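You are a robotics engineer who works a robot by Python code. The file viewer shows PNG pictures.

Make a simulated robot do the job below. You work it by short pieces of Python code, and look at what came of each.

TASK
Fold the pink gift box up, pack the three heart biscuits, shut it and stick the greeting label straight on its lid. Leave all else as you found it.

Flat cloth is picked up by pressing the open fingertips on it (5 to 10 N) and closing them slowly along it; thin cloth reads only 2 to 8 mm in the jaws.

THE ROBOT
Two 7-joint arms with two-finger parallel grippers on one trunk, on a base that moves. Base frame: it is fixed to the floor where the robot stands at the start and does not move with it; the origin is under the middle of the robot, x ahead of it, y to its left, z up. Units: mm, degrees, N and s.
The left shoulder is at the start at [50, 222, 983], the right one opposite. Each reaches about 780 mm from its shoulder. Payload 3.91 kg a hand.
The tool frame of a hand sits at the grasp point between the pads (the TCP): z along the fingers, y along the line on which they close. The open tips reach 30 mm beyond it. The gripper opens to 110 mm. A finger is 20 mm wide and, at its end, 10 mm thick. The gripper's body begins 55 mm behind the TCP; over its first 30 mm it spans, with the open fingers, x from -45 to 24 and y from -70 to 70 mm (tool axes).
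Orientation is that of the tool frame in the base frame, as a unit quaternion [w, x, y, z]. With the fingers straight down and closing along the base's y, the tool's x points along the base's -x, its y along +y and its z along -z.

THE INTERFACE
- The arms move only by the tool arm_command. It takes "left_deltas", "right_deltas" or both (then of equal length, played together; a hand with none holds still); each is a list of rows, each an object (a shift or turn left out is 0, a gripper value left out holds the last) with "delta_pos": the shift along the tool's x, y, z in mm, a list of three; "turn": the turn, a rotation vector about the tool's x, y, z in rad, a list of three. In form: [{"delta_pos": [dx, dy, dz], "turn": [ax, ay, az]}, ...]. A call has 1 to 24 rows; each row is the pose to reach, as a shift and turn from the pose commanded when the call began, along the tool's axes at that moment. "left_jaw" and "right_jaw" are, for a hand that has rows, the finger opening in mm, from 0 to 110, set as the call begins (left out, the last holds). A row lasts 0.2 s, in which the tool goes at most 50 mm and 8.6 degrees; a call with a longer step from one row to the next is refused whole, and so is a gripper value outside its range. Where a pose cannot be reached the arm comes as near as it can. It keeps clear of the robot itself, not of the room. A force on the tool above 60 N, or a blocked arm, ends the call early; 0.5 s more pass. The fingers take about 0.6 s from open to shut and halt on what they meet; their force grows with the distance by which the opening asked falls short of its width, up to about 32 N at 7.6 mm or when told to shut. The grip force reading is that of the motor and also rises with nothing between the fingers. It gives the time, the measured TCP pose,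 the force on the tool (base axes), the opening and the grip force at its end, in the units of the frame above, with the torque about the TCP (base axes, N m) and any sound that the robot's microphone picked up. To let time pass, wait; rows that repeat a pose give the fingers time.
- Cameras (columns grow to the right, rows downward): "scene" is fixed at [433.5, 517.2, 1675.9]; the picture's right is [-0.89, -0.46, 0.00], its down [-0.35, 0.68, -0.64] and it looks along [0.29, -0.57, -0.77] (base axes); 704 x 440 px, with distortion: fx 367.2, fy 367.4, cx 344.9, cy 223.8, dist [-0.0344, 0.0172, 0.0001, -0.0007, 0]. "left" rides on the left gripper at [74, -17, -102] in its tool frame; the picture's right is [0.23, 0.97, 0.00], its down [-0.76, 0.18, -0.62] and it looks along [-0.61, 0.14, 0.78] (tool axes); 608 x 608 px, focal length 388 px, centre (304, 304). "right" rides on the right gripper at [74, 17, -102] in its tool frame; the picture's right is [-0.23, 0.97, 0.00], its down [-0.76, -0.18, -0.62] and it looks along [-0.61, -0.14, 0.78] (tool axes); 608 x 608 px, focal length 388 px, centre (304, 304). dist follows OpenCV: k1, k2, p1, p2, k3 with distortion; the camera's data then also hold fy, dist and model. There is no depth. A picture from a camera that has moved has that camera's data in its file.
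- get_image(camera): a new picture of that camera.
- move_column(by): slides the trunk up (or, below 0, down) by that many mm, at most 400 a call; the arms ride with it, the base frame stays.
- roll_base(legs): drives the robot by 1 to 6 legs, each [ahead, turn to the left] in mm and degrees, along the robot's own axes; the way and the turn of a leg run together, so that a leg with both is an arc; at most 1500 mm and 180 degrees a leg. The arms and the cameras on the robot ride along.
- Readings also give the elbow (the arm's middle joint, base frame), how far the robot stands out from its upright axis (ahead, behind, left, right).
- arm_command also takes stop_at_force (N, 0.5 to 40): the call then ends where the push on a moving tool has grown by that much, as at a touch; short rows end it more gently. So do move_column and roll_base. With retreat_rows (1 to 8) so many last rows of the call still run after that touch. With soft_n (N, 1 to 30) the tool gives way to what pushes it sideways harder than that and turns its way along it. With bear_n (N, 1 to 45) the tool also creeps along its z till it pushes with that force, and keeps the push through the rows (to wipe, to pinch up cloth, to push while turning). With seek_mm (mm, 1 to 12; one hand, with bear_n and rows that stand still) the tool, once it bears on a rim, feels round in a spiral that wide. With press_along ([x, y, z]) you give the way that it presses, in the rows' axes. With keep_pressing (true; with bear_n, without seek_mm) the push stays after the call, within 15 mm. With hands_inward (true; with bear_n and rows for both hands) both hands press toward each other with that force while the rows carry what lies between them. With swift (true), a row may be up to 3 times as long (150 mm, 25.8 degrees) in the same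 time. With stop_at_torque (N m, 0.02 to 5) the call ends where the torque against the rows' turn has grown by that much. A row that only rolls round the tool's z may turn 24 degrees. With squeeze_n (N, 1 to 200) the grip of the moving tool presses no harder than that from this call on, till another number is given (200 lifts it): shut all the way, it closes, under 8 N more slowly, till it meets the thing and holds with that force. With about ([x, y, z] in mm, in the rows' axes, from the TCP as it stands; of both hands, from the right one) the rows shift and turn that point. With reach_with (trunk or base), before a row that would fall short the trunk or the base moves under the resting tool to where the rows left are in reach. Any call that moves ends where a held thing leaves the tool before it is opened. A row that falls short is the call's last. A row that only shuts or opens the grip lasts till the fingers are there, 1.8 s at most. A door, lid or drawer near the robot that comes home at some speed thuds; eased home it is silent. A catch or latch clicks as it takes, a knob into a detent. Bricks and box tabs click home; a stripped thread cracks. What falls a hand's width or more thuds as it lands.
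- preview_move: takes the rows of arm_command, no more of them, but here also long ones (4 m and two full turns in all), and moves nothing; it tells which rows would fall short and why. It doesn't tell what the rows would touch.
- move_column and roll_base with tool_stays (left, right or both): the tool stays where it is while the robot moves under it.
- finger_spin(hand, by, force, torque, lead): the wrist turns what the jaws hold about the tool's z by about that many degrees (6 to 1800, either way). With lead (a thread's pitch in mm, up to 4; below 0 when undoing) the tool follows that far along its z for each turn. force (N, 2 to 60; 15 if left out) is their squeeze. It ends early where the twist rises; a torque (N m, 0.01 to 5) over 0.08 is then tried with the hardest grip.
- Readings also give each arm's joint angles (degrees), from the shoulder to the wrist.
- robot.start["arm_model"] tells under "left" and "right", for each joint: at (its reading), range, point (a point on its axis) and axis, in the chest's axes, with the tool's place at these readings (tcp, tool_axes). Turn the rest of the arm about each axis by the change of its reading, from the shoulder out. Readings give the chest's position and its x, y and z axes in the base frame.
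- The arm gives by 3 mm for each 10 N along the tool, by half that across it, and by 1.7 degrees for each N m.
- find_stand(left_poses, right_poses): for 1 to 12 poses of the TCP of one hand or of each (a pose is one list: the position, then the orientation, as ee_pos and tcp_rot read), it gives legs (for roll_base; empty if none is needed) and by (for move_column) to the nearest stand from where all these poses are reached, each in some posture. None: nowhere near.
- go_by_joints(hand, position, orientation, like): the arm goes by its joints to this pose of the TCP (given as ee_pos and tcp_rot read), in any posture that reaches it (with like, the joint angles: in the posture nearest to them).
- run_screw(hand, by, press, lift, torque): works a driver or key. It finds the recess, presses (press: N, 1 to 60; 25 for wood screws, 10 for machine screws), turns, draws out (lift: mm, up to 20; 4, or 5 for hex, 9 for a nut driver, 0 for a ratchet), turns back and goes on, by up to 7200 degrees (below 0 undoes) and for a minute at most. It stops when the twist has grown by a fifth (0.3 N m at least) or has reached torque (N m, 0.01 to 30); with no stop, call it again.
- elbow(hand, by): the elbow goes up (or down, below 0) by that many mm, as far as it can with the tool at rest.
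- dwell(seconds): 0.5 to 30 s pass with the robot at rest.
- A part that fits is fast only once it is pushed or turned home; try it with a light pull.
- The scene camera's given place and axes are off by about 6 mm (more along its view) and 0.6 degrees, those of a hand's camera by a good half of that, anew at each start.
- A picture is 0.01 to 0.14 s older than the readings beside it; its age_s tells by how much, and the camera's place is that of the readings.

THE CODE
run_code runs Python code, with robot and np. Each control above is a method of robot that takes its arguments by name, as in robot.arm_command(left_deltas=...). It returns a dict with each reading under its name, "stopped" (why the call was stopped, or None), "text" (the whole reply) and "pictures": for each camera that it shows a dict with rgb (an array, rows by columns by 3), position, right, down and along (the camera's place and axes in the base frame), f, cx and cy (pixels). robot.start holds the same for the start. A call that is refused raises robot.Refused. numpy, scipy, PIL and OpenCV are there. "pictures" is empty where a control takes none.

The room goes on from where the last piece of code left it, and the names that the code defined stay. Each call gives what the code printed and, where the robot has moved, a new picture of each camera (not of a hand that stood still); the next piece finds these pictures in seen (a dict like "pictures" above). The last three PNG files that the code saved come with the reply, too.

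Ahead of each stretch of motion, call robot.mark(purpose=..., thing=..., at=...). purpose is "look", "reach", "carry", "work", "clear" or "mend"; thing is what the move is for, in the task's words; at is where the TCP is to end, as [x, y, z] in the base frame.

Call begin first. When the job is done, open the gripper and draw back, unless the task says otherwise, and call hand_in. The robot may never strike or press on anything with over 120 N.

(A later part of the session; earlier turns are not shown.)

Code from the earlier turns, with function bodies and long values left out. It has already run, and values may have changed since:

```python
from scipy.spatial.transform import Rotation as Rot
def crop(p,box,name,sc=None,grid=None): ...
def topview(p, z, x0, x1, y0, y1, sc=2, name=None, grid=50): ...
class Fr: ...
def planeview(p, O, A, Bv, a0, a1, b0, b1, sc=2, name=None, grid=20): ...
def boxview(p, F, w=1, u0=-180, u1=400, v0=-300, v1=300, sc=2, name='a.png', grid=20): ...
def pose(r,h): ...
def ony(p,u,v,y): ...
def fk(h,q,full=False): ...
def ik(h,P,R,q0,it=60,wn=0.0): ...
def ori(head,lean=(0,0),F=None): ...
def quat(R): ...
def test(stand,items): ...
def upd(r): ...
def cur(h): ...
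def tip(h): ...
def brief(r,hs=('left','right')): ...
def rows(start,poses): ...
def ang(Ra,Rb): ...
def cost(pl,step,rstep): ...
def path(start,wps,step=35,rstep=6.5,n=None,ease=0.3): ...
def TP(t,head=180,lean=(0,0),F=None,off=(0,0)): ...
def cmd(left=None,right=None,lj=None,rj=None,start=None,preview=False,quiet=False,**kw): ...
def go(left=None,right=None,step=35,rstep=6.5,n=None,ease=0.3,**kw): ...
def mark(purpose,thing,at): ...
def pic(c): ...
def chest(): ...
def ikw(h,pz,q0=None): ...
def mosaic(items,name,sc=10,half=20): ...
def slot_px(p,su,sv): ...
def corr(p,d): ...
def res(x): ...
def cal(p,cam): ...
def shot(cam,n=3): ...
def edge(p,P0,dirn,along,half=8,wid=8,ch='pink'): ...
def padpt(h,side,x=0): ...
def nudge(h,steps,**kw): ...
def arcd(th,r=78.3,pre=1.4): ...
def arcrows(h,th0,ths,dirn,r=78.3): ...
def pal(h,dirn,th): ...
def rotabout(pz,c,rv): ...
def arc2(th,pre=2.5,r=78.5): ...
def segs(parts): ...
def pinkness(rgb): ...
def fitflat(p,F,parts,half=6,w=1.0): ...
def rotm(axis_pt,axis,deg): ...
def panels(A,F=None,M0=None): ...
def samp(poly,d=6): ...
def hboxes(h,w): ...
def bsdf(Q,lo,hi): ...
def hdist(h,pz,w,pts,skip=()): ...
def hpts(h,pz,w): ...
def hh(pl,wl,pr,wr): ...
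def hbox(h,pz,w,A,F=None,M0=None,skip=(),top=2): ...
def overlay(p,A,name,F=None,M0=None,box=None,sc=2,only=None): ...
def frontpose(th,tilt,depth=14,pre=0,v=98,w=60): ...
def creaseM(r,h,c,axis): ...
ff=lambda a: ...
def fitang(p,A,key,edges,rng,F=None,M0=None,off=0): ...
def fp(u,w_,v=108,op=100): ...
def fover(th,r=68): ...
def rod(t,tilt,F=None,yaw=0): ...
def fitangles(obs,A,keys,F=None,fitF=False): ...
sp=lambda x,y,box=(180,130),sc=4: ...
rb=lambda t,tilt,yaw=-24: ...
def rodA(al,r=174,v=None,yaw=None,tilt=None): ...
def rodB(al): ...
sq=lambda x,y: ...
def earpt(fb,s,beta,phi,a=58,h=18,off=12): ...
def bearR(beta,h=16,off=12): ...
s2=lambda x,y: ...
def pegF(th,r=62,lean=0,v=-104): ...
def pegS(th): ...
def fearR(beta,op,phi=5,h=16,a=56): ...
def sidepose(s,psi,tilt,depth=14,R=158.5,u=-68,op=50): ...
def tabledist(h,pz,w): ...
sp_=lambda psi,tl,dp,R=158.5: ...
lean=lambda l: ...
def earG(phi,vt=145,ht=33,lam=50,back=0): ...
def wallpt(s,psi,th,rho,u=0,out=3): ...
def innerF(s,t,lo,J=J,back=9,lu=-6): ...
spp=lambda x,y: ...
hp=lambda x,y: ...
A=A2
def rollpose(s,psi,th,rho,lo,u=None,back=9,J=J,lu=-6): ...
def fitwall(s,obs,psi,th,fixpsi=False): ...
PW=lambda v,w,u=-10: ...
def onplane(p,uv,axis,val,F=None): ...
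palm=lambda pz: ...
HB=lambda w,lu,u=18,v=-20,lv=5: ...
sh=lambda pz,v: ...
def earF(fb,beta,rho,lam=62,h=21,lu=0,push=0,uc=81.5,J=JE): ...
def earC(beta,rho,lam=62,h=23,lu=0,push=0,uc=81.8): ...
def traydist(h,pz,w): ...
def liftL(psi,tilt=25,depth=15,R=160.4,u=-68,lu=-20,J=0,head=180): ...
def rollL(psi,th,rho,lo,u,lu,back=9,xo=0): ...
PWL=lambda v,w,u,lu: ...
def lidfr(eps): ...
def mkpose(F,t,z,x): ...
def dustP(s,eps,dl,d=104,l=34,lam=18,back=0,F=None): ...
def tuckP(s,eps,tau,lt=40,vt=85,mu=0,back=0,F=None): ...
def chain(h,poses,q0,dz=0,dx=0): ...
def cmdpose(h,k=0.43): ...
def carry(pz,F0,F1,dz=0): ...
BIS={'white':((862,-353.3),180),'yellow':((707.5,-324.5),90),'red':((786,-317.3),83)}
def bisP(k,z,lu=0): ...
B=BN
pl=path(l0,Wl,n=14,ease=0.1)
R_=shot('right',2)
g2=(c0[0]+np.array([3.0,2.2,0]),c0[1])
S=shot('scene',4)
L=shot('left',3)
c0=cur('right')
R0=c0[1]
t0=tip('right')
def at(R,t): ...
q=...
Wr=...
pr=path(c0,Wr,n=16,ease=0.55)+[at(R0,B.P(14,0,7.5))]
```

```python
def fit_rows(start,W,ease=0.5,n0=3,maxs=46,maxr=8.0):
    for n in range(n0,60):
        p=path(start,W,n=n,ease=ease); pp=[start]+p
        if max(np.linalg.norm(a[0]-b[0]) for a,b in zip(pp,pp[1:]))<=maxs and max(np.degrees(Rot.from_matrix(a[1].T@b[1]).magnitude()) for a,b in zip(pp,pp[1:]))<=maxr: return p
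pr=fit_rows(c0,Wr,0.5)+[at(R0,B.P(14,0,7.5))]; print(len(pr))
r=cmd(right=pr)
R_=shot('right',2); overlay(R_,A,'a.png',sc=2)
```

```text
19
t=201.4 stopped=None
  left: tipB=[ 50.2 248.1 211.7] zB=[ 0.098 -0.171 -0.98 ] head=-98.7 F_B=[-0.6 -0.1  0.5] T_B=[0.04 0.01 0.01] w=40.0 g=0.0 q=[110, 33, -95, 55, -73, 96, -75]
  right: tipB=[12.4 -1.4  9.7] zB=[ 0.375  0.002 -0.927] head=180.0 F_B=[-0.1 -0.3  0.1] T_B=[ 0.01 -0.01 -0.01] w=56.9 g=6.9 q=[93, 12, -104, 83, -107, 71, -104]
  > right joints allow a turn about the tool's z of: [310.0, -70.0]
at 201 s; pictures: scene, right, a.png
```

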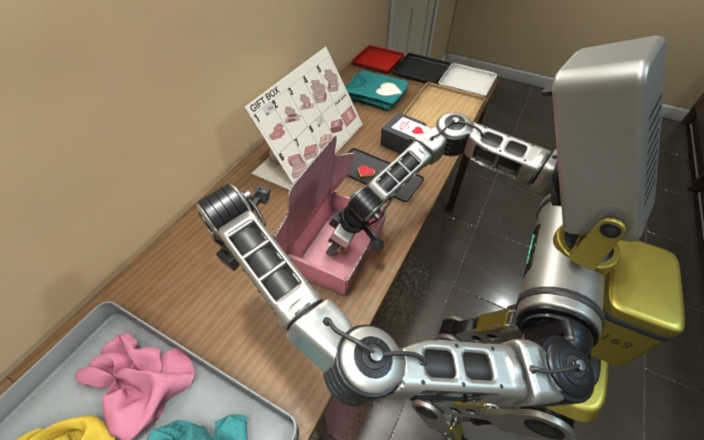

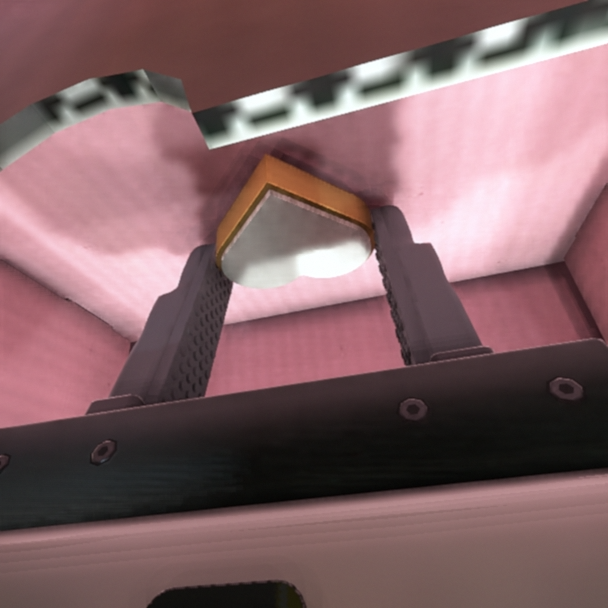

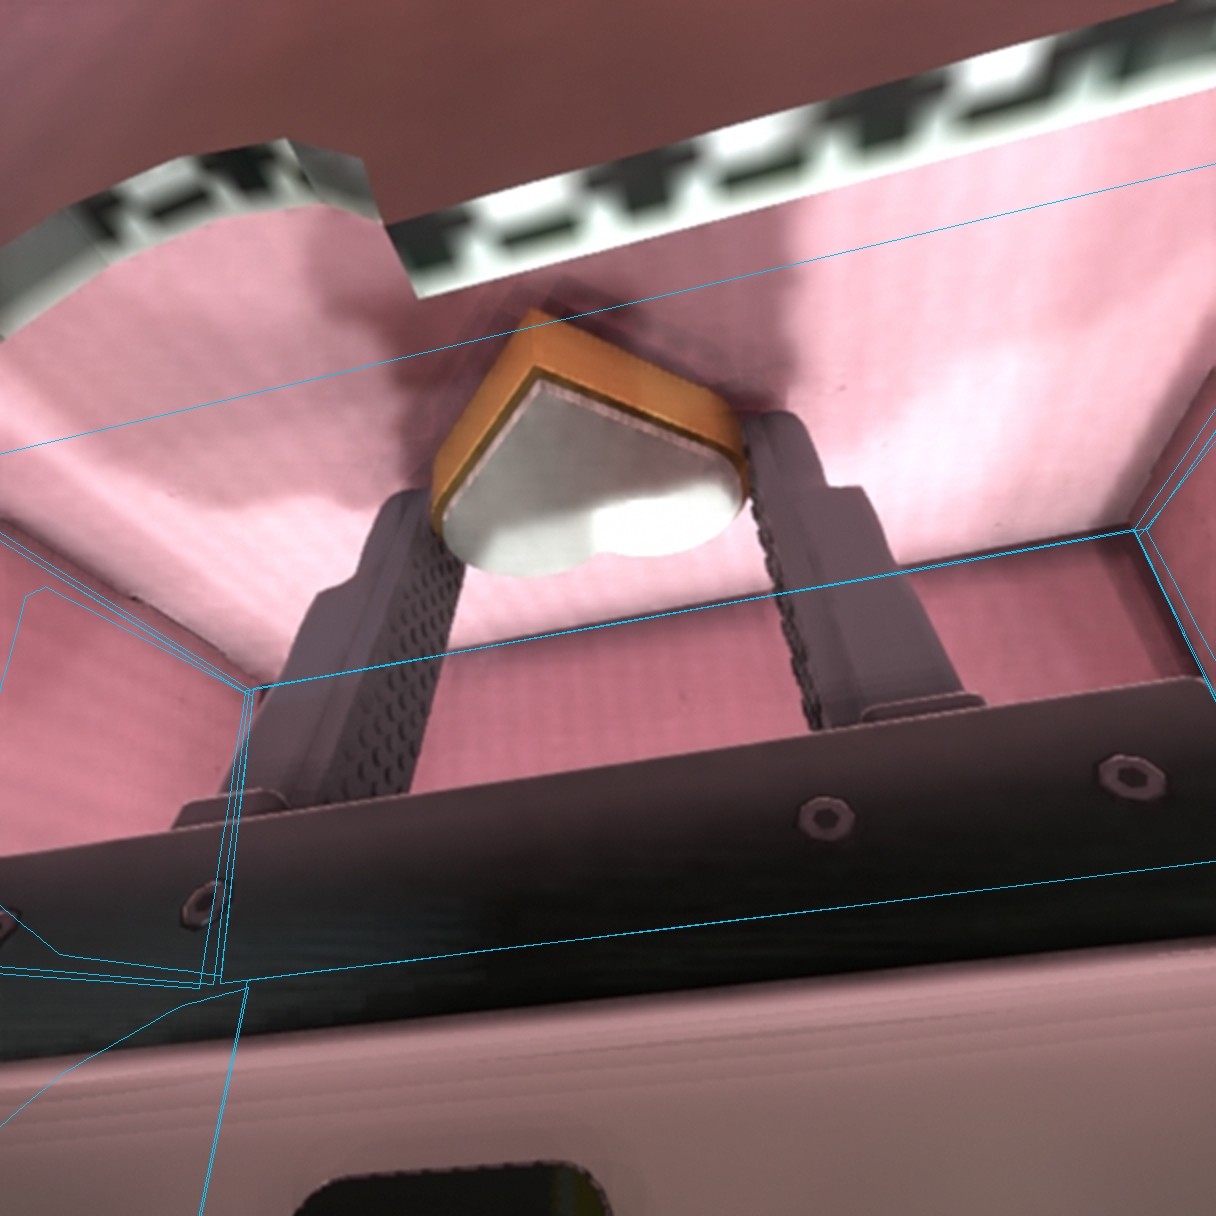

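```python
r=nudge('right',[(0,0,-3.2)],stop_at_force=2.5)
c0=cur('right'); R0=c0[1]
BIS.update(yellow=((708.2,-326.5),90),red=((787.5,-319.5),83))
Wr=[at(R0,B.P(10,0,45)),TP((-2,-25,105),176,(-18,0)),TP((-28,-130,118),148,(-11,0)),TP((-28,-245,100),112,(-3,0)),bisP('yellow',905)]
pr=fit_rows(c0,Wr,0.3); q=None
for b in pr:
    q,e1,_=ikw('right',b,q); print(B.inv(b[0]+30*b[1][:,2]).round(0),hbox('right',b,69,A,top=3),q.round(),round(e1,1))
```

```text
t=201.9 stopped=None
  left: tipB=[ 50.2 248.2 211.7] zB=[ 0.098 -0.171 -0.98 ] head=-98.7 F_B=[-0.3  0.7 -0.1] T_B=[ 0.02 -0.02 -0.01] w=40.0 g=0.1 q=[110, 33, -95, 55, -73, 96, -75]
  right: tipB=[10.8 -0.3  5.8] zB=[ 0.375  0.002 -0.927] head=180.0 F_B=[ 0.8  0.4 -0.6] T_B=[0.02 0.01 0.01] w=56.9 g=6.4 q=[93, 12, -104, 82, -108, 70, -104]
  > right joints allow a turn about the tool's z of: [310.0, -70.0]
[10. -0. 29.] base/f-:25.0 front/cam:37.0 lid/blk:43.1 [  94.   12. -101.   83. -106.   73. -105.] 0.0
[ 9. -1. 52.] lid/blk:39.7 tuck/blk:48.2 base/f-:48.5 [  97.   12. -100.   83. -103.   75. -105.] 0.0
[ 5. -9. 82.] lid/blk:35.9 tuck/blk:37.7 dustR/body:62.1 [ 100.   13. -100.   84.  -98.   77. -106.] 0.0
[ -1. -23. 104.] tuck/blk:34.0 lid/blk:35.7 inR/f-:54.5 [ 104.   16.  -99.   85.  -94.   79. -106.] 0.0
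[ -7. -40. 109.] tuck/blk:34.3 lid/blk:37.7 inR/f-:43.1 [ 105.   19. -100.   87.  -91.   80. -102.] 0.0
[-15. -64. 114.] inR/f-:32.5 sideR/f-:35.5 feR/f-:36.2 [ 106.   23. -100.   90.  -89.   81.  -97.] 0.0
[-22. -93. 117.] sideR/f-:32.8 inR/f-:33.4 feR/f-:35.8 [ 107.   28. -100.   93.  -88.   82.  -93.] 0.0
[ -27. -122.  118.] lid/body:36.0 tuck/body:36.5 sideR/f-:41.4 [ 107.   32. -100.   94.  -86.   83.  -89.] 0.0
[ -28. -148.  117.] dustR/body:23.6 lid/body:30.7 tuck/body:32.2 [ 107.   36. -101.   94.  -85.   84.  -85.] 0.0
[ -29. -172.  115.] dustR/body:7.5 sideR/f+:41.0 inR/f+:43.0 [ 107.   39. -101.   94.  -84.   85.  -81.] 0.0
[ -29. -195.  112.] dustR/body:7.7 sideR/f+:50.8 inR/f+:55.7 [ 107.   41. -102.   93.  -83.   86.  -78.] 0.0
[ -29. -216.  107.] dustR/body:12.1 sideR/f+:68.6 lid/body:70.6 [ 107.   43. -102.   91.  -82.   86.  -74.] 0.0
[ -28. -237.  102.] dustR/body:18.9 lid/body:85.3 tuck/body:88.2 [ 106.   45. -102.   90.  -81.   87.  -72.] 0.0
[ -27. -256.   96.] dustR/body:38.4 tuck/cam:98.4 lid/cam:100.4 [ 105.   47. -102.   88.  -81.   87.  -69.] 0.0
[ -25. -274.   87.] dustR/cam:49.6 lid/cam:97.5 tuck/cam:97.8 [ 104.   49. -102.   86.  -82.   87.  -67.] 0.0
[ -22. -291.   76.] dustR/cam:40.6 lid/cam:99.8 tuck/cam:102.4 [ 102.   50. -102.   84.  -83.   87.  -65.] 0.0
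[ -20. -307.   65.] dustR/cam:40.6 lid/cam:106.9 tuck/cam:110.7 [ 100.   50. -101.   82.  -84.   87.  -63.] 0.0
[ -17. -322.   53.] dustR/cam:50.6 lid/cam:118.0 tuck/cam:122.8 [  98.   51. -100.   79.  -84.   87.  -62.] 0.0
at 202 s; pictures: scene, right
```

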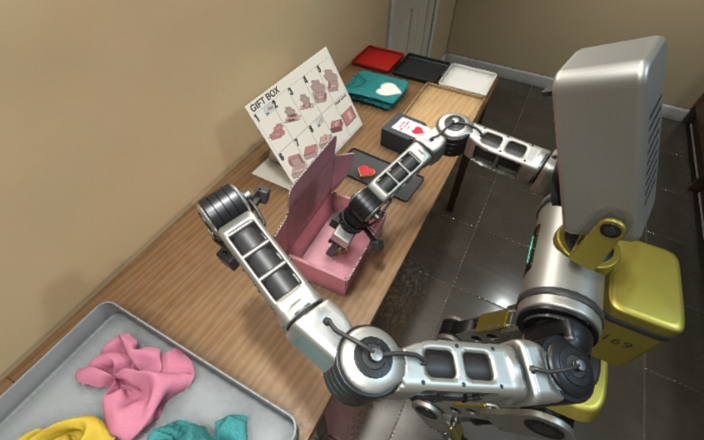

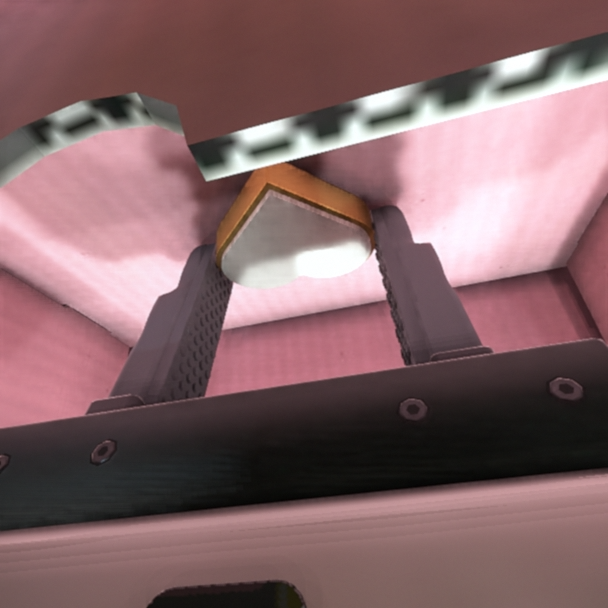

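```python
Wr=[at(R0,B.P(10,0,45)),TP((-4,-25,105),176,(-18,0)),TP((-38,-130,118),148,(-11,0)),TP((-38,-240,100),112,(-3,0)),bisP('yellow',905)]
pr=[c0]+fit_rows(c0,Wr,0.2); print(len(pr),min(float(hbox('right',b,69,A,top=1).split(':')[1]) for b in pr[3:]))
mark('reach','yellow heart biscuit',bisP('yellow',855))
r=cmd(right=pr,rj=69)
R_=shot('right',3); S=shot('scene',3); Ry=R_
topview(R_,863.5,660,840,-380,-260,sc=6,name='b.png',grid=10); crop(S,(250,130,440,310),'s.png',5); print(tip('right').round(1))
```

```text
18 11.2
t=206.4 stopped=None
  left: tipB=[ 50.6 247.3 211.3] zB=[ 0.098 -0.171 -0.98 ] head=-98.7 F_B=[-0.4  0.   0.5] T_B=[0.04 0.03 0.01] w=40.0 g=0.0 q=[110, 33, -95, 54, -73, 96, -75]
  right: tipB=[ -12.  -319.9   54.3] zB=[-0.001 -0.004 -1.   ] head=89.8 F_B=[-0.6  0.1  0.1] T_B=[-0.02  0.   -0.01] w=68.8 g=0.1 q=[98, 50, -101, 79, -84, 87, -62]
  > right joints allow a turn about the tool's z of: [230.0, -110.0]
[ 713.  -324.9  906. ]
at 206 s; pictures: scene, right, b.png, s.png
```

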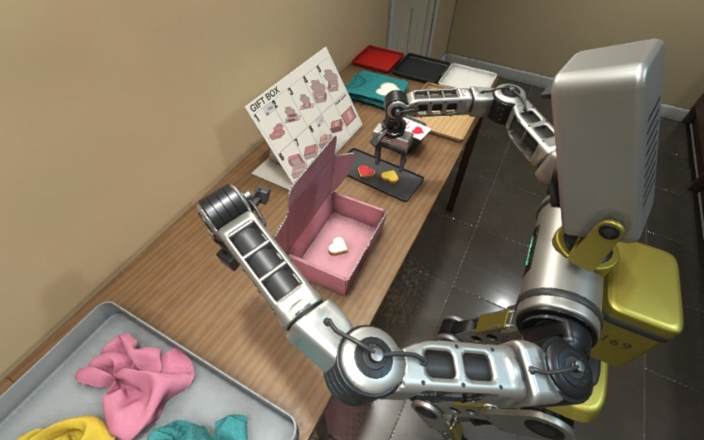

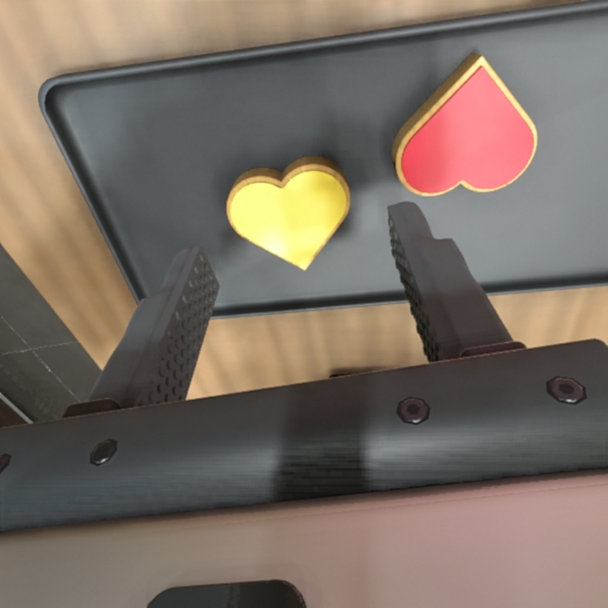

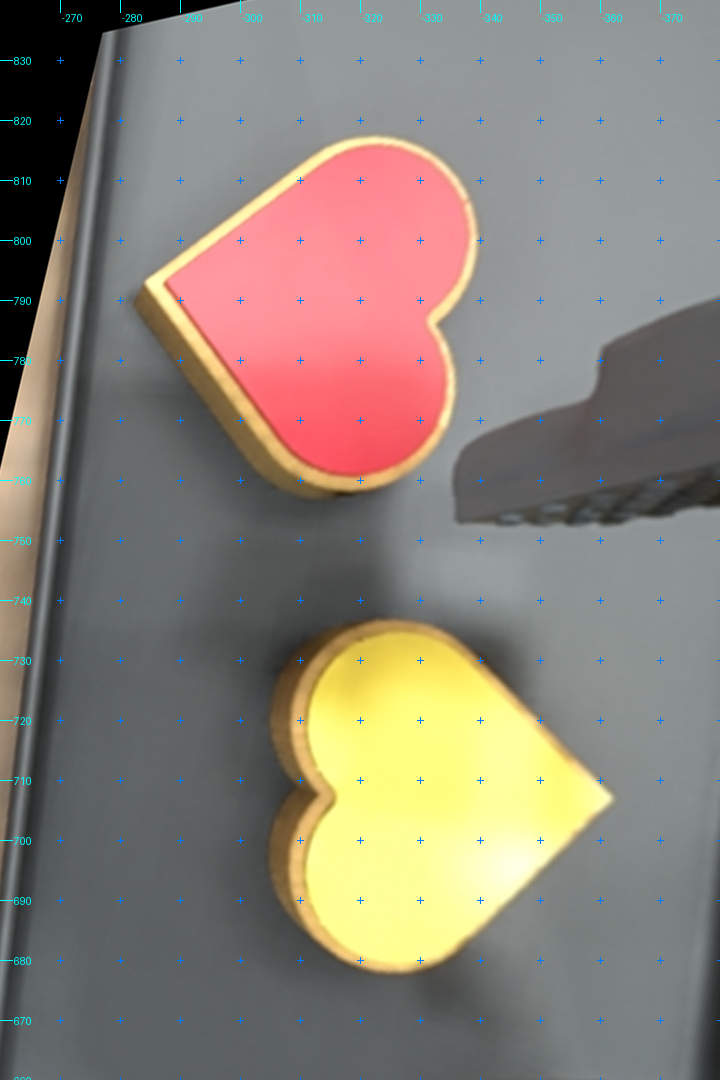

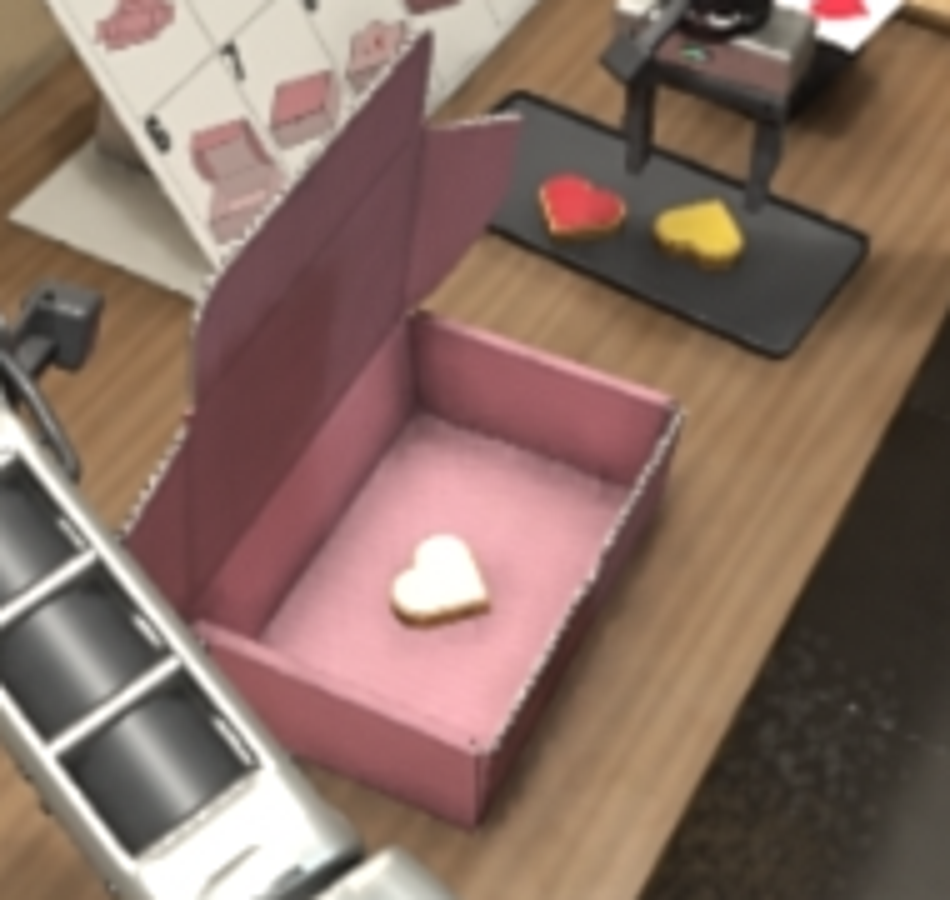

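```python
BIS.update(yellow=((707.3,-326),90),red=((787.6,-320),82.3))
g=bisP('yellow',855.5)
r=cmd(right=path(cur('right'),[bisP('yellow',880),g],n=4,ease=0.5),quiet=True); print(tip('right').round(1),r['right_ft_force'])
e=g[0]-cur('right')[0]; c0=cur('right')
if np.linalg.norm(r['right_ft_force'])<3:
    r=cmd(right=[(c0[0]+e*np.array([1,1,.5]),c0[1])]*1,rj=0,squeeze_n=8)
print(tip('right').round(1))
```

```text
[ 707.2 -327.4  853.2] [-0.2, 0.1, -0.1]
t=208.3 stopped=None
  left: tipB=[ 50.6 247.3 211.3] zB=[ 0.098 -0.171 -0.98 ] head=-98.7 F_B=[-0.2 -0.5  1.2] T_B=[0.01 0.   0.  ] w=40.0 g=0.1 q=[110, 33, -95, 54, -73, 96, -75]
  right: tipB=[ -16.6 -321.     4.1] zB=[ 0.001  0.004 -1.   ] head=90.1 F_B=[ 0.1  0.9 -0.2] T_B=[ 0.01  0.   -0.04] w=59.7 g=0.0 q=[93, 51, -102, 80, -86, 81, -62]
  > right joints allow a turn about the tool's z of: [230.0, -110.0]
[ 708.4 -326.   855.8]
at 208 s; pictures: scene, right
```

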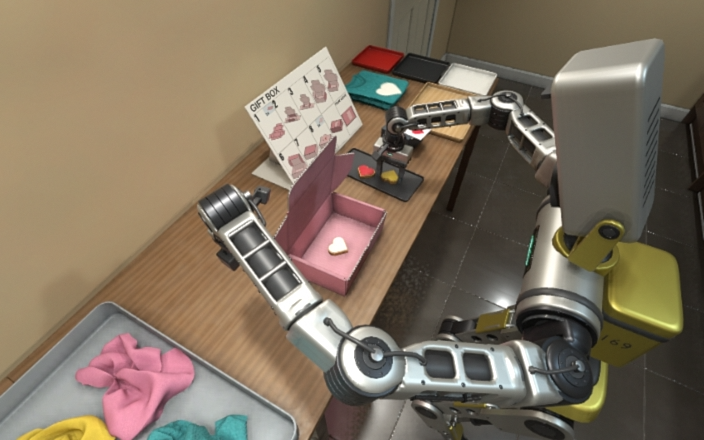

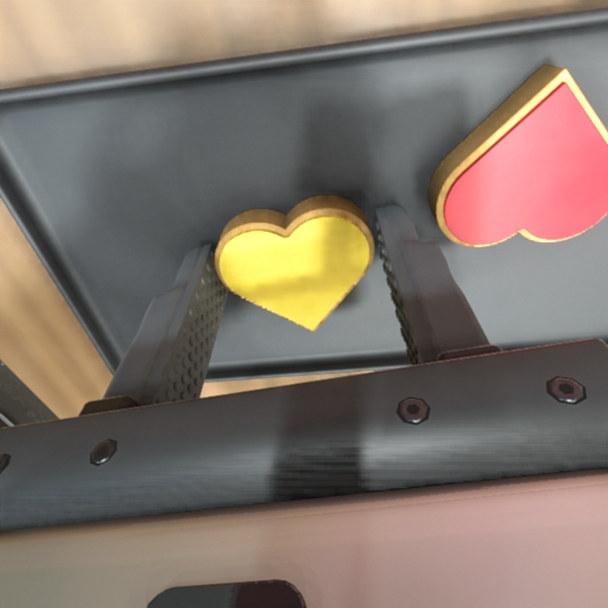

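```python
r=cmd(right=[cur('right')],rj=0,squeeze_n=8,quiet=True); print(r['right_grip_width'],r['right_gripper_force'],tip('right').round(1))
c0=cur('right'); R0=ori(90,(0,0),B); t0=tip('right'); wz=t0[2]-852.5+1.5
Wr=[at(R0,t0+[0,0,25]),at(R0,B.P(-38,-275,75)),at(R0,B.P(-52,-170,108)),at(R0,B.P(-46,-40,108)),at(R0,B.P(-34,58,85)),at(R0,B.P(-27,77,35)),at(R0,B.P(-26,77,wz+3))]
pr=fit_rows(c0,Wr,0.5)+[at(R0,B.P(-26,77,wz-1))]; q=None
for b in pr:
    q,e1,_=ikw('right',b,q); print(B.inv(b[0]+30*b[1][:,2]).round(0),hbox('right',b,58,A,top=3),hh(cur('left'),40,b,57)[0],q.round(),round(e1,1))
cmd(right=pr,preview=True);
```

```text
56.8 8.7 [ 708.5 -325.9  855.9]
[ -16. -321.   21.] dustR/cam:50.9 sideR/cam:114.7 lid/cam:119.4 423.1 [ 93.  51. -98.  80. -87.  84. -62.] 0.0
[ -17. -320.   36.] dustR/cam:49.0 lid/cam:117.4 sideR/cam:122.2 416.1 [ 95.  51. -99.  80. -86.  86. -62.] 0.0
[ -24. -308.   52.] dustR/cam:41.2 lid/cam:109.0 tuck/cam:113.6 400.1 [  98.   51. -100.   83.  -84.   87.  -59.] 0.0
[ -34. -286.   69.] dustR/cam:34.9 lid/cam:95.1 tuck/cam:98.4 374.4 [ 102.   51. -102.   87.  -83.   88.  -55.] 0.0
[ -42. -259.   83.] dustR/cam:40.1 lid/cam:82.3 tuck/cam:82.8 345.6 [ 104.   48. -103.   90.  -80.   88.  -50.] 0.0
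[ -48. -224.   98.] dustR/body:29.7 tuck/cam:70.4 lid/cam:74.8 308.9 [ 107.   45. -104.   92.  -78.   88.  -45.] 0.0
[ -52. -183.  107.] dustR/body:15.9 sideR/f+:57.2 front/f-:60.6 267.2 [ 109.   39. -104.   92.  -76.   88.  -40.] 0.0
[ -52. -139.  108.] dustR/body:15.6 sideR/f+:30.0 front/f-:31.7 225.8 [ 109.   33. -104.   90.  -74.   87.  -35.] 0.0
[-49. -93. 108.] dustR/body:27.3 front/f-:30.4 inR/f+:32.5 183.7 [ 108.   25. -103.   86.  -73.   86.  -31.] 0.0
[-47. -49. 108.] front/f-:30.4 tuck/body:34.2 lid/body:38.8 144.9 [ 108.   17. -103.   81.  -72.   85.  -29.] 0.0
[-43.  -5. 105.] front/f-:27.7 tuck/body:31.1 lid/body:35.1 112.7 [ 107.    9. -103.   74.  -71.   86.  -28.] 0.0
[-38.  35.  96.] front/f-:20.0 tuck/body:27.9 lid/body:30.3 93.9 [ 104.    2. -102.   66.  -72.   86.  -28.] 0.0
[-34.  58.  85.] front/f-:14.0 tuck/body:25.7 lid/body:26.1 70.2 [ 102.   -3. -101.   60.  -74.   86.  -29.] 0.0
[-30.  71.  64.] front/f-:14.9 lid/body:24.9 tuck/body:30.4 60.0 [ 98.  -6. -99.  56. -77.  86. -30.] 0.0
[-27.  77.  41.] front/F-:12.0 lid/body:25.5 dustL/body:28.0 65.6 [ 94.  -7. -98.  53. -81.  86. -30.] 0.0
[-26.  77.  24.] front/F-:11.8 base/f+:23.6 lid/body:27.0 71.0 [ 92.  -8. -98.  53. -84.  85. -30.] 0.0
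[-26.  77.   8.] base/f+:7.9 front/F-:11.2 inL/body:21.4 78.4 [ 90.  -8. -97.  52. -86.  84. -30.] 0.0
[-26.  77.   4.] base/f+:3.9 front/F-:10.9 inL/body:18.9 80.7 [ 89.  -8. -97.  52. -86.  84. -31.] 0.0
every row is in reach
at 209 s; pictures: scene
```

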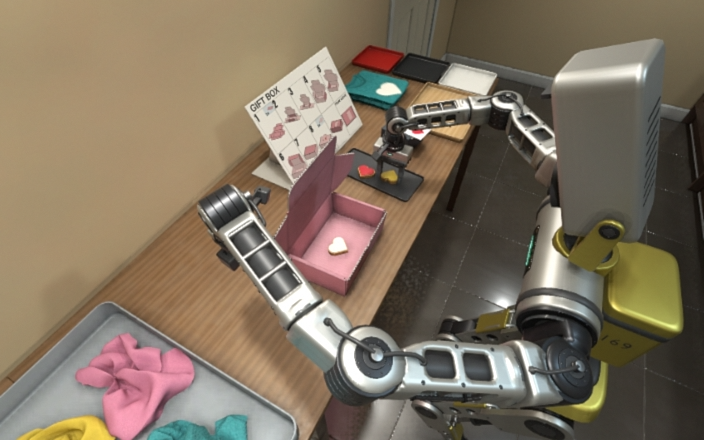

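```python
Wr=[at(R0,t0+[0,0,25]),at(R0,B.P(-38,-275,75)),at(R0,B.P(-52,-170,108)),at(R0,B.P(-43,-40,108)),at(R0,B.P(-26,56,85)),at(R0,B.P(-20,75,35)),at(R0,B.P(-19,75,wz+3))]
pr=fit_rows(c0,Wr,0.5)+[at(R0,B.P(-19,75,wz-1))]
mark('carry','yellow heart biscuit',pr[-1])
r=cmd(right=pr)
R_=shot('right',2); overlay(R_,A,'a.png',sc=2)
```

```text
t=212.6 stopped=None
  left: tipB=[ 50.6 247.3 211.2] zB=[ 0.098 -0.171 -0.98 ] head=-98.8 F_B=[0.5 0.  0.7] T_B=[0.   0.02 0.  ] w=40.0 g=0.0 q=[110, 33, -95, 55, -73, 96, -75]
  right: tipB=[-22.4  75.7   3.9] zB=[-0.003 -0.    -1.   ] head=90.2 F_B=[-0.7 -0.7 -0.1] T_B=[-0.01  0.   -0.02] w=56.8 g=7.7 q=[90, -8, -100, 51, -83, 82, -32]
  > right joints allow a turn about the tool's z of: [200.0, -140.0]
at 213 s; pictures: scene, right, a.png
```

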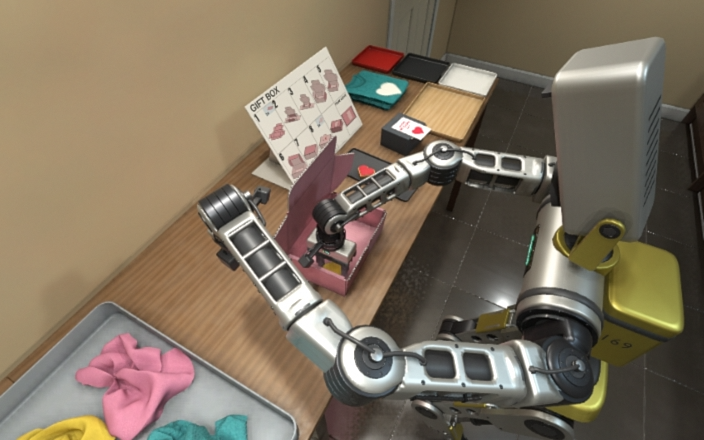

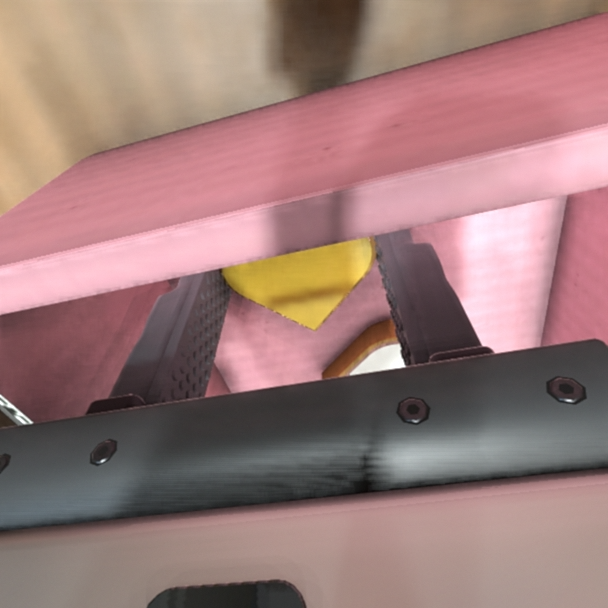

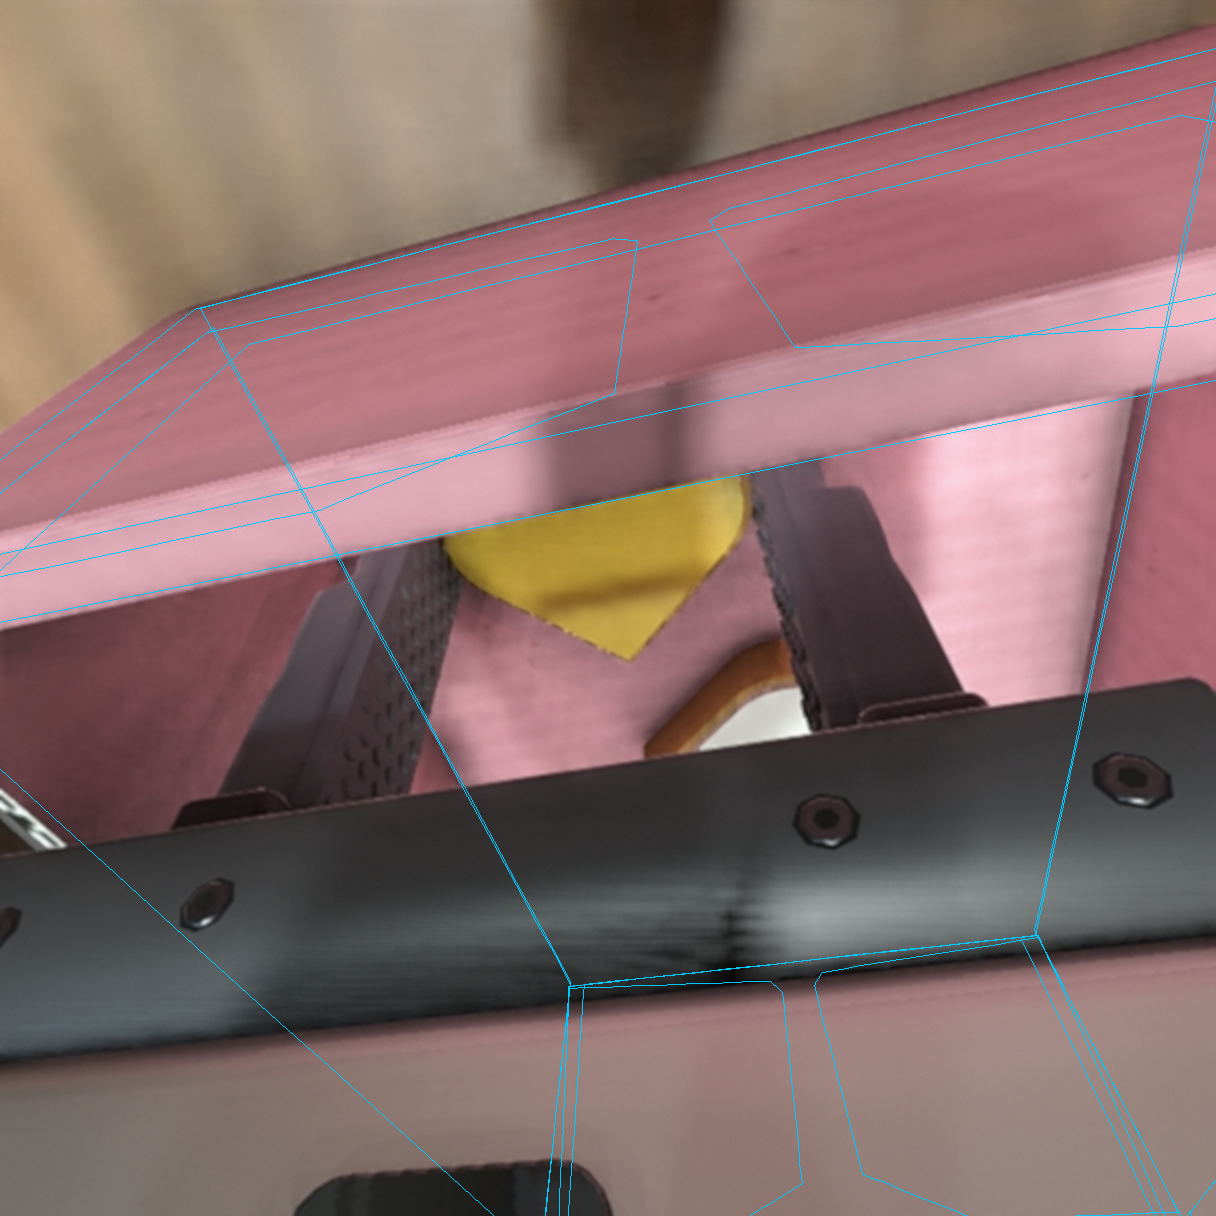

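```python
c0=cur('right')
Wr=[at(R0,B.P(-21,75,45)),at(R0,B.P(-29,50,98)),at(R0,B.P(-47,-60,112)),at(R0,B.P(-52,-185,108)),TP((-5,-295,85),86),bisP('red',900)]
pr=[c0]+fit_rows(c0,Wr,0.3); cl=[hbox('right',b,69,A,top=1) for b in pr]; print(len(pr),cl)
assert min(float(c.split(':')[1]) for c in cl[2:])>6
mark('reach','red heart biscuit',bisP('red',855))
r=cmd(right=pr,rj=69)
R_=shot('right',3); S=shot('scene',3); Rr=R_
topview(R_,863.5,730,850,-370,-260,sc=7,name='b.png',grid=10); crop(S,(250,130,440,310),'s.png',5); print(tip('right').round(1))
```

```text
17 ['base/f+:3.8', 'front/F-:11.9', 'front/F-:14.3', 'front/f-:16.4', 'tuck/body:19.6', 'tuck/body:24.8', 'tuck/body:30.9', 'front/f-:34.3', 'dustR/body:17.7', 'dustR/body:15.9', 'dustR/body:15.6', 'dustR/cam:41.5', 'dustR/cam:21.6', 'dustR/cam:25.9', 'dustR/cam:33.8', 'dustR/cam:41.5', 'dustR/cam:55.3']
t=216.8 stopped=None
  left: tipB=[ 50.5 247.3 211.4] zB=[ 0.098 -0.171 -0.98 ] head=-98.8 F_B=[-0.1 -0.1 -0.6] T_B=[-0.01  0.02  0.04] w=40.0 g=0.1 q=[110, 33, -95, 54, -73, 96, -75]
  right: tipB=[  65.2 -314.6   48.7] zB=[-0.001  0.002 -1.   ] head=82.3 F_B=[0.  0.9 0.1] T_B=[-0.01  0.   -0.02] w=68.9 g=0.0 q=[94, 32, -99, 46, -83, 88, -69]
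  > right joints allow a turn about the tool's z of: [240.0, -100.0]
[ 790.2 -319.6  900.4]
at 217 s; pictures: scene, right, b.png, s.png
```

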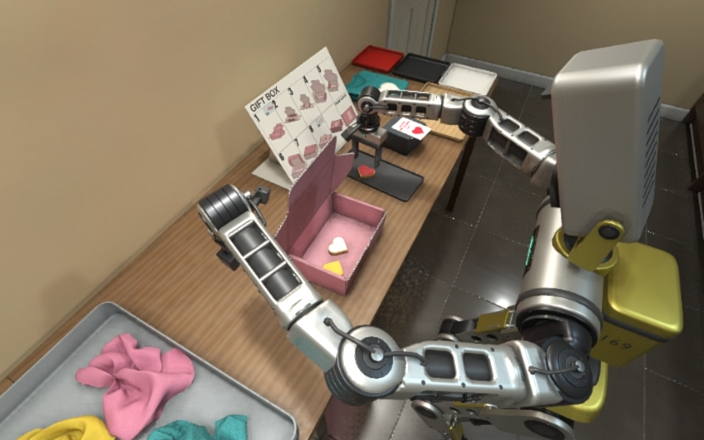

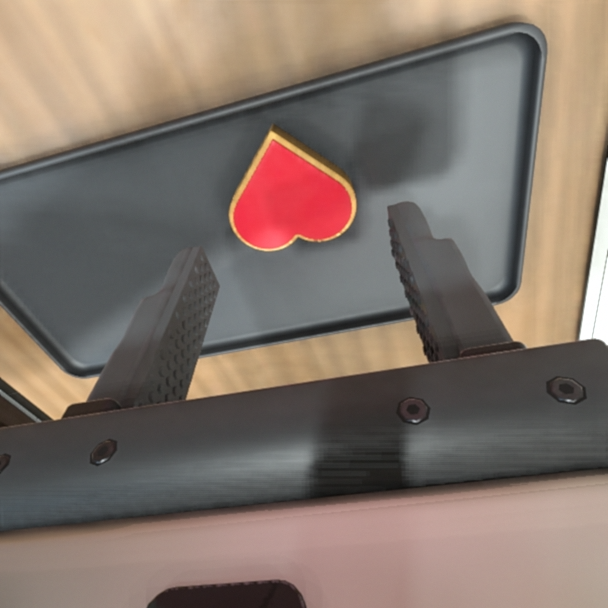

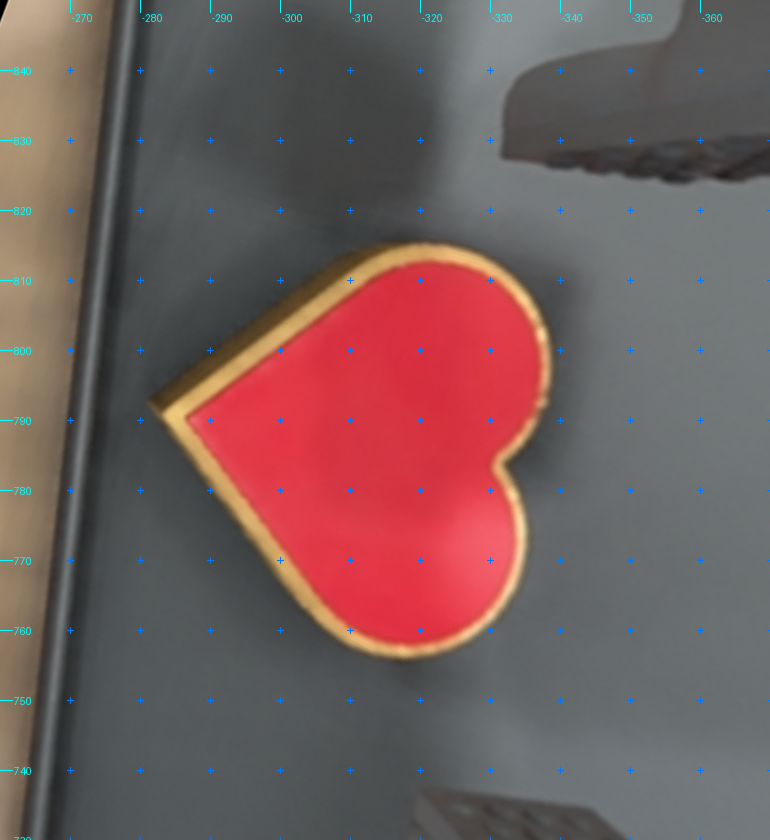

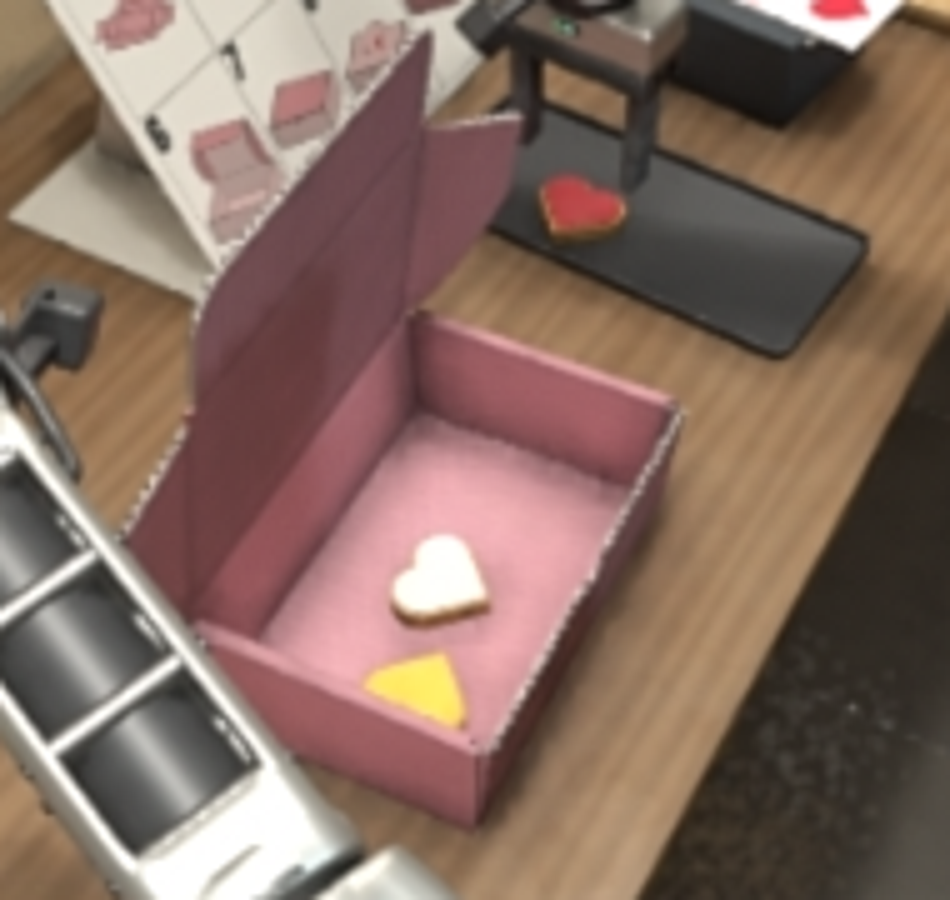

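```python
BIS.update(red=((785.8,-319.2),82.3))
g=bisP('red',856)
r=cmd(right=path(cur('right'),[bisP('red',878),g],n=4,ease=0.5),quiet=True); print(tip('right').round(1),r['right_ft_force'])
assert np.linalg.norm(r['right_ft_force'])<3
r=cmd(right=[cur('right')],rj=0,squeeze_n=8,quiet=True); print(r['right_grip_width'],r['right_gripper_force'],tip('right').round(1))
c0=cur('right'); t0=tip('right'); wz=t0[2]-852.5+1.5
Wr=[at(c0[1],t0+[0,0,25]),TP((0,-298,75),85),at(R0,B.P(-52,-200,108)),at(R0,B.P(-44,-100,106)),at(R0,B.P(-27,-75,72)),at(R0,B.P(-21,-73,35)),at(R0,B.P(-20,-73,wz+3))]
pr=fit_rows(c0,Wr,0.5)+[at(R0,B.P(-20,-73,wz-1))]; q=None
for b in pr:
    q,e1,_=ikw('right',b,q); print(B.inv(b[0]+30*b[1][:,2]).round(0),hbox('right',b,58,A,top=3),q.round(),round(e1,1))
```

```text
[ 785.6 -319.2  854.8] [1.0, -0.4, 0.1]
56.9 7.4 [ 785.7 -319.4  854.6]
[  61. -314.   18.] dustR/cam:51.8 lid/cam:102.7 sideR/cam:108.1 [ 91.  34. -98.  49. -85.  85. -68.] 0.0
[  60. -314.   31.] dustR/cam:51.8 lid/cam:102.6 tuck/cam:114.8 [ 93.  34. -98.  49. -84.  86. -68.] 0.0
[  50. -312.   46.] dustR/cam:45.1 lid/cam:100.6 tuck/cam:108.2 [  95.   37. -100.   55.  -83.   87.  -66.] 0.0
[  26. -307.   61.] dustR/cam:34.3 lid/cam:97.5 tuck/cam:102.4 [  98.   41. -101.   65.  -82.   88.  -61.] 0.0
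[   0. -298.   75.] dustR/cam:27.5 lid/cam:90.9 tuck/cam:95.2 [ 102.   46. -102.   75.  -81.   88.  -56.] 0.0
[ -21. -279.   89.] dustR/cam:18.4 lid/cam:79.7 tuck/cam:82.4 [ 105.   47. -103.   83.  -80.   89.  -52.] 0.0
[ -41. -244.  101.] dustR/cam:44.0 tuck/cam:69.2 lid/cam:71.9 [ 108.   46. -104.   90.  -78.   89.  -46.] 0.0
[ -52. -203.  108.] dustR/body:17.3 tuck/cam:70.4 sideR/f-:75.9 [ 109.   42. -104.   93.  -76.   88.  -42.] 0.0
[ -51. -162.  108.] dustR/body:15.0 sideR/f+:41.1 front/f-:44.2 [ 109.   36. -104.   91.  -75.   87.  -37.] 0.0
[ -47. -122.  107.] dustR/body:13.2 sideR/f+:28.5 inR/f+:28.5 [ 108.   30. -104.   88.  -74.   86.  -34.] 0.0
[-42. -94. 104.] dustR/body:20.2 front/f-:26.5 inR/f-:28.3 [ 107.   25. -103.   85.  -74.   86.  -33.] 0.0
[-29. -77.  79.] dustR/body:16.1 front/f-:16.7 lid/body:22.1 [ 103.   21. -102.   80.  -76.   85.  -33.] 0.0
[-24. -74.  56.] dustR/body:14.4 front/F-:18.4 lid/body:19.6 [ 100.   20. -102.   78.  -79.   84.  -33.] 0.0
[-21. -73.  36.] dustR/body:14.8 front/F-:18.0 lid/body:19.9 [  97.   20. -101.   78.  -82.   83.  -33.] 0.0
[-20. -73.  20.] dustR/body:16.2 front/F-:17.7 base/f+:20.5 [  94.   20. -100.   77.  -84.   82.  -33.] 0.0
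[-20. -73.   7.] base/f+:6.6 inR/body:13.1 front/body:14.0 [  92.   20. -100.   77.  -86.   82.  -33.] 0.0
[-20. -73.   3.] base/f+:2.6 inR/body:9.1 front/body:10.0 [  92.   20. -100.   77.  -86.   81.  -33.] 0.0
at 219 s; pictures: scene, right
```

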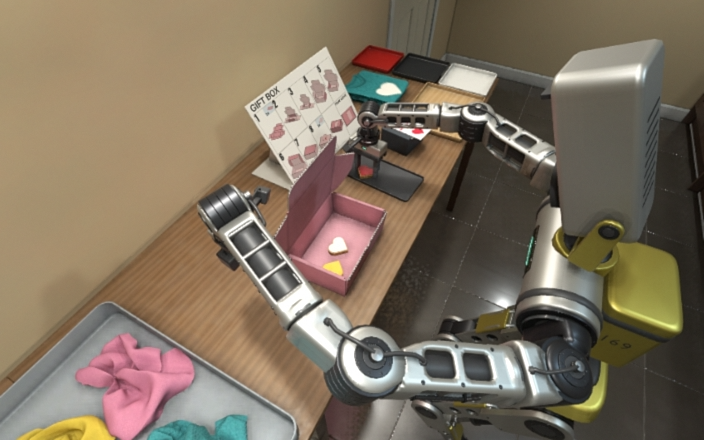

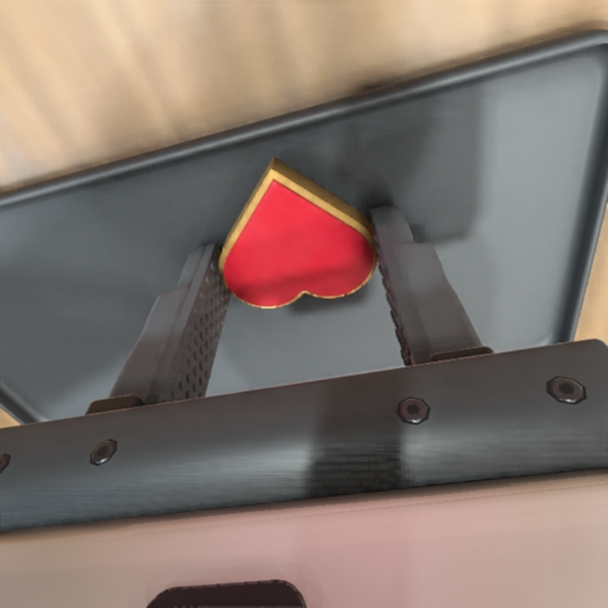

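```python
mark('carry','red heart biscuit',pr[-1])
r=cmd(right=pr)
R_=shot('right',3); S=shot('scene',5); L=shot('left',3); overlay(R_,A,'a.png',sc=2); overlay(S,A,'s.png',box=(240,110,410,370),sc=5)
```

```text
t=223.2 stopped=None
  left: tipB=[ 50.6 247.3 211.3] zB=[ 0.098 -0.171 -0.98 ] head=-98.8 F_B=[ 0.2 -0.5 -0.4] T_B=[0.02 0.   0.  ] w=40.0 g=0.1 q=[110, 33, -95, 54, -73, 96, -75]
  right: tipB=[-23.5 -73.9   3.1] zB=[ 0.003  0.    -1.   ] head=90.0 F_B=[-0.3  0.3  0. ] T_B=[0.03 0.03 0.01] w=56.9 g=7.6 q=[92, 20, -101, 78, -86, 80, -33]
  > right joints allow a turn about the tool's z of: [200.0, -140.0]
at 223 s; pictures: scene, right, a.png, s.png
```

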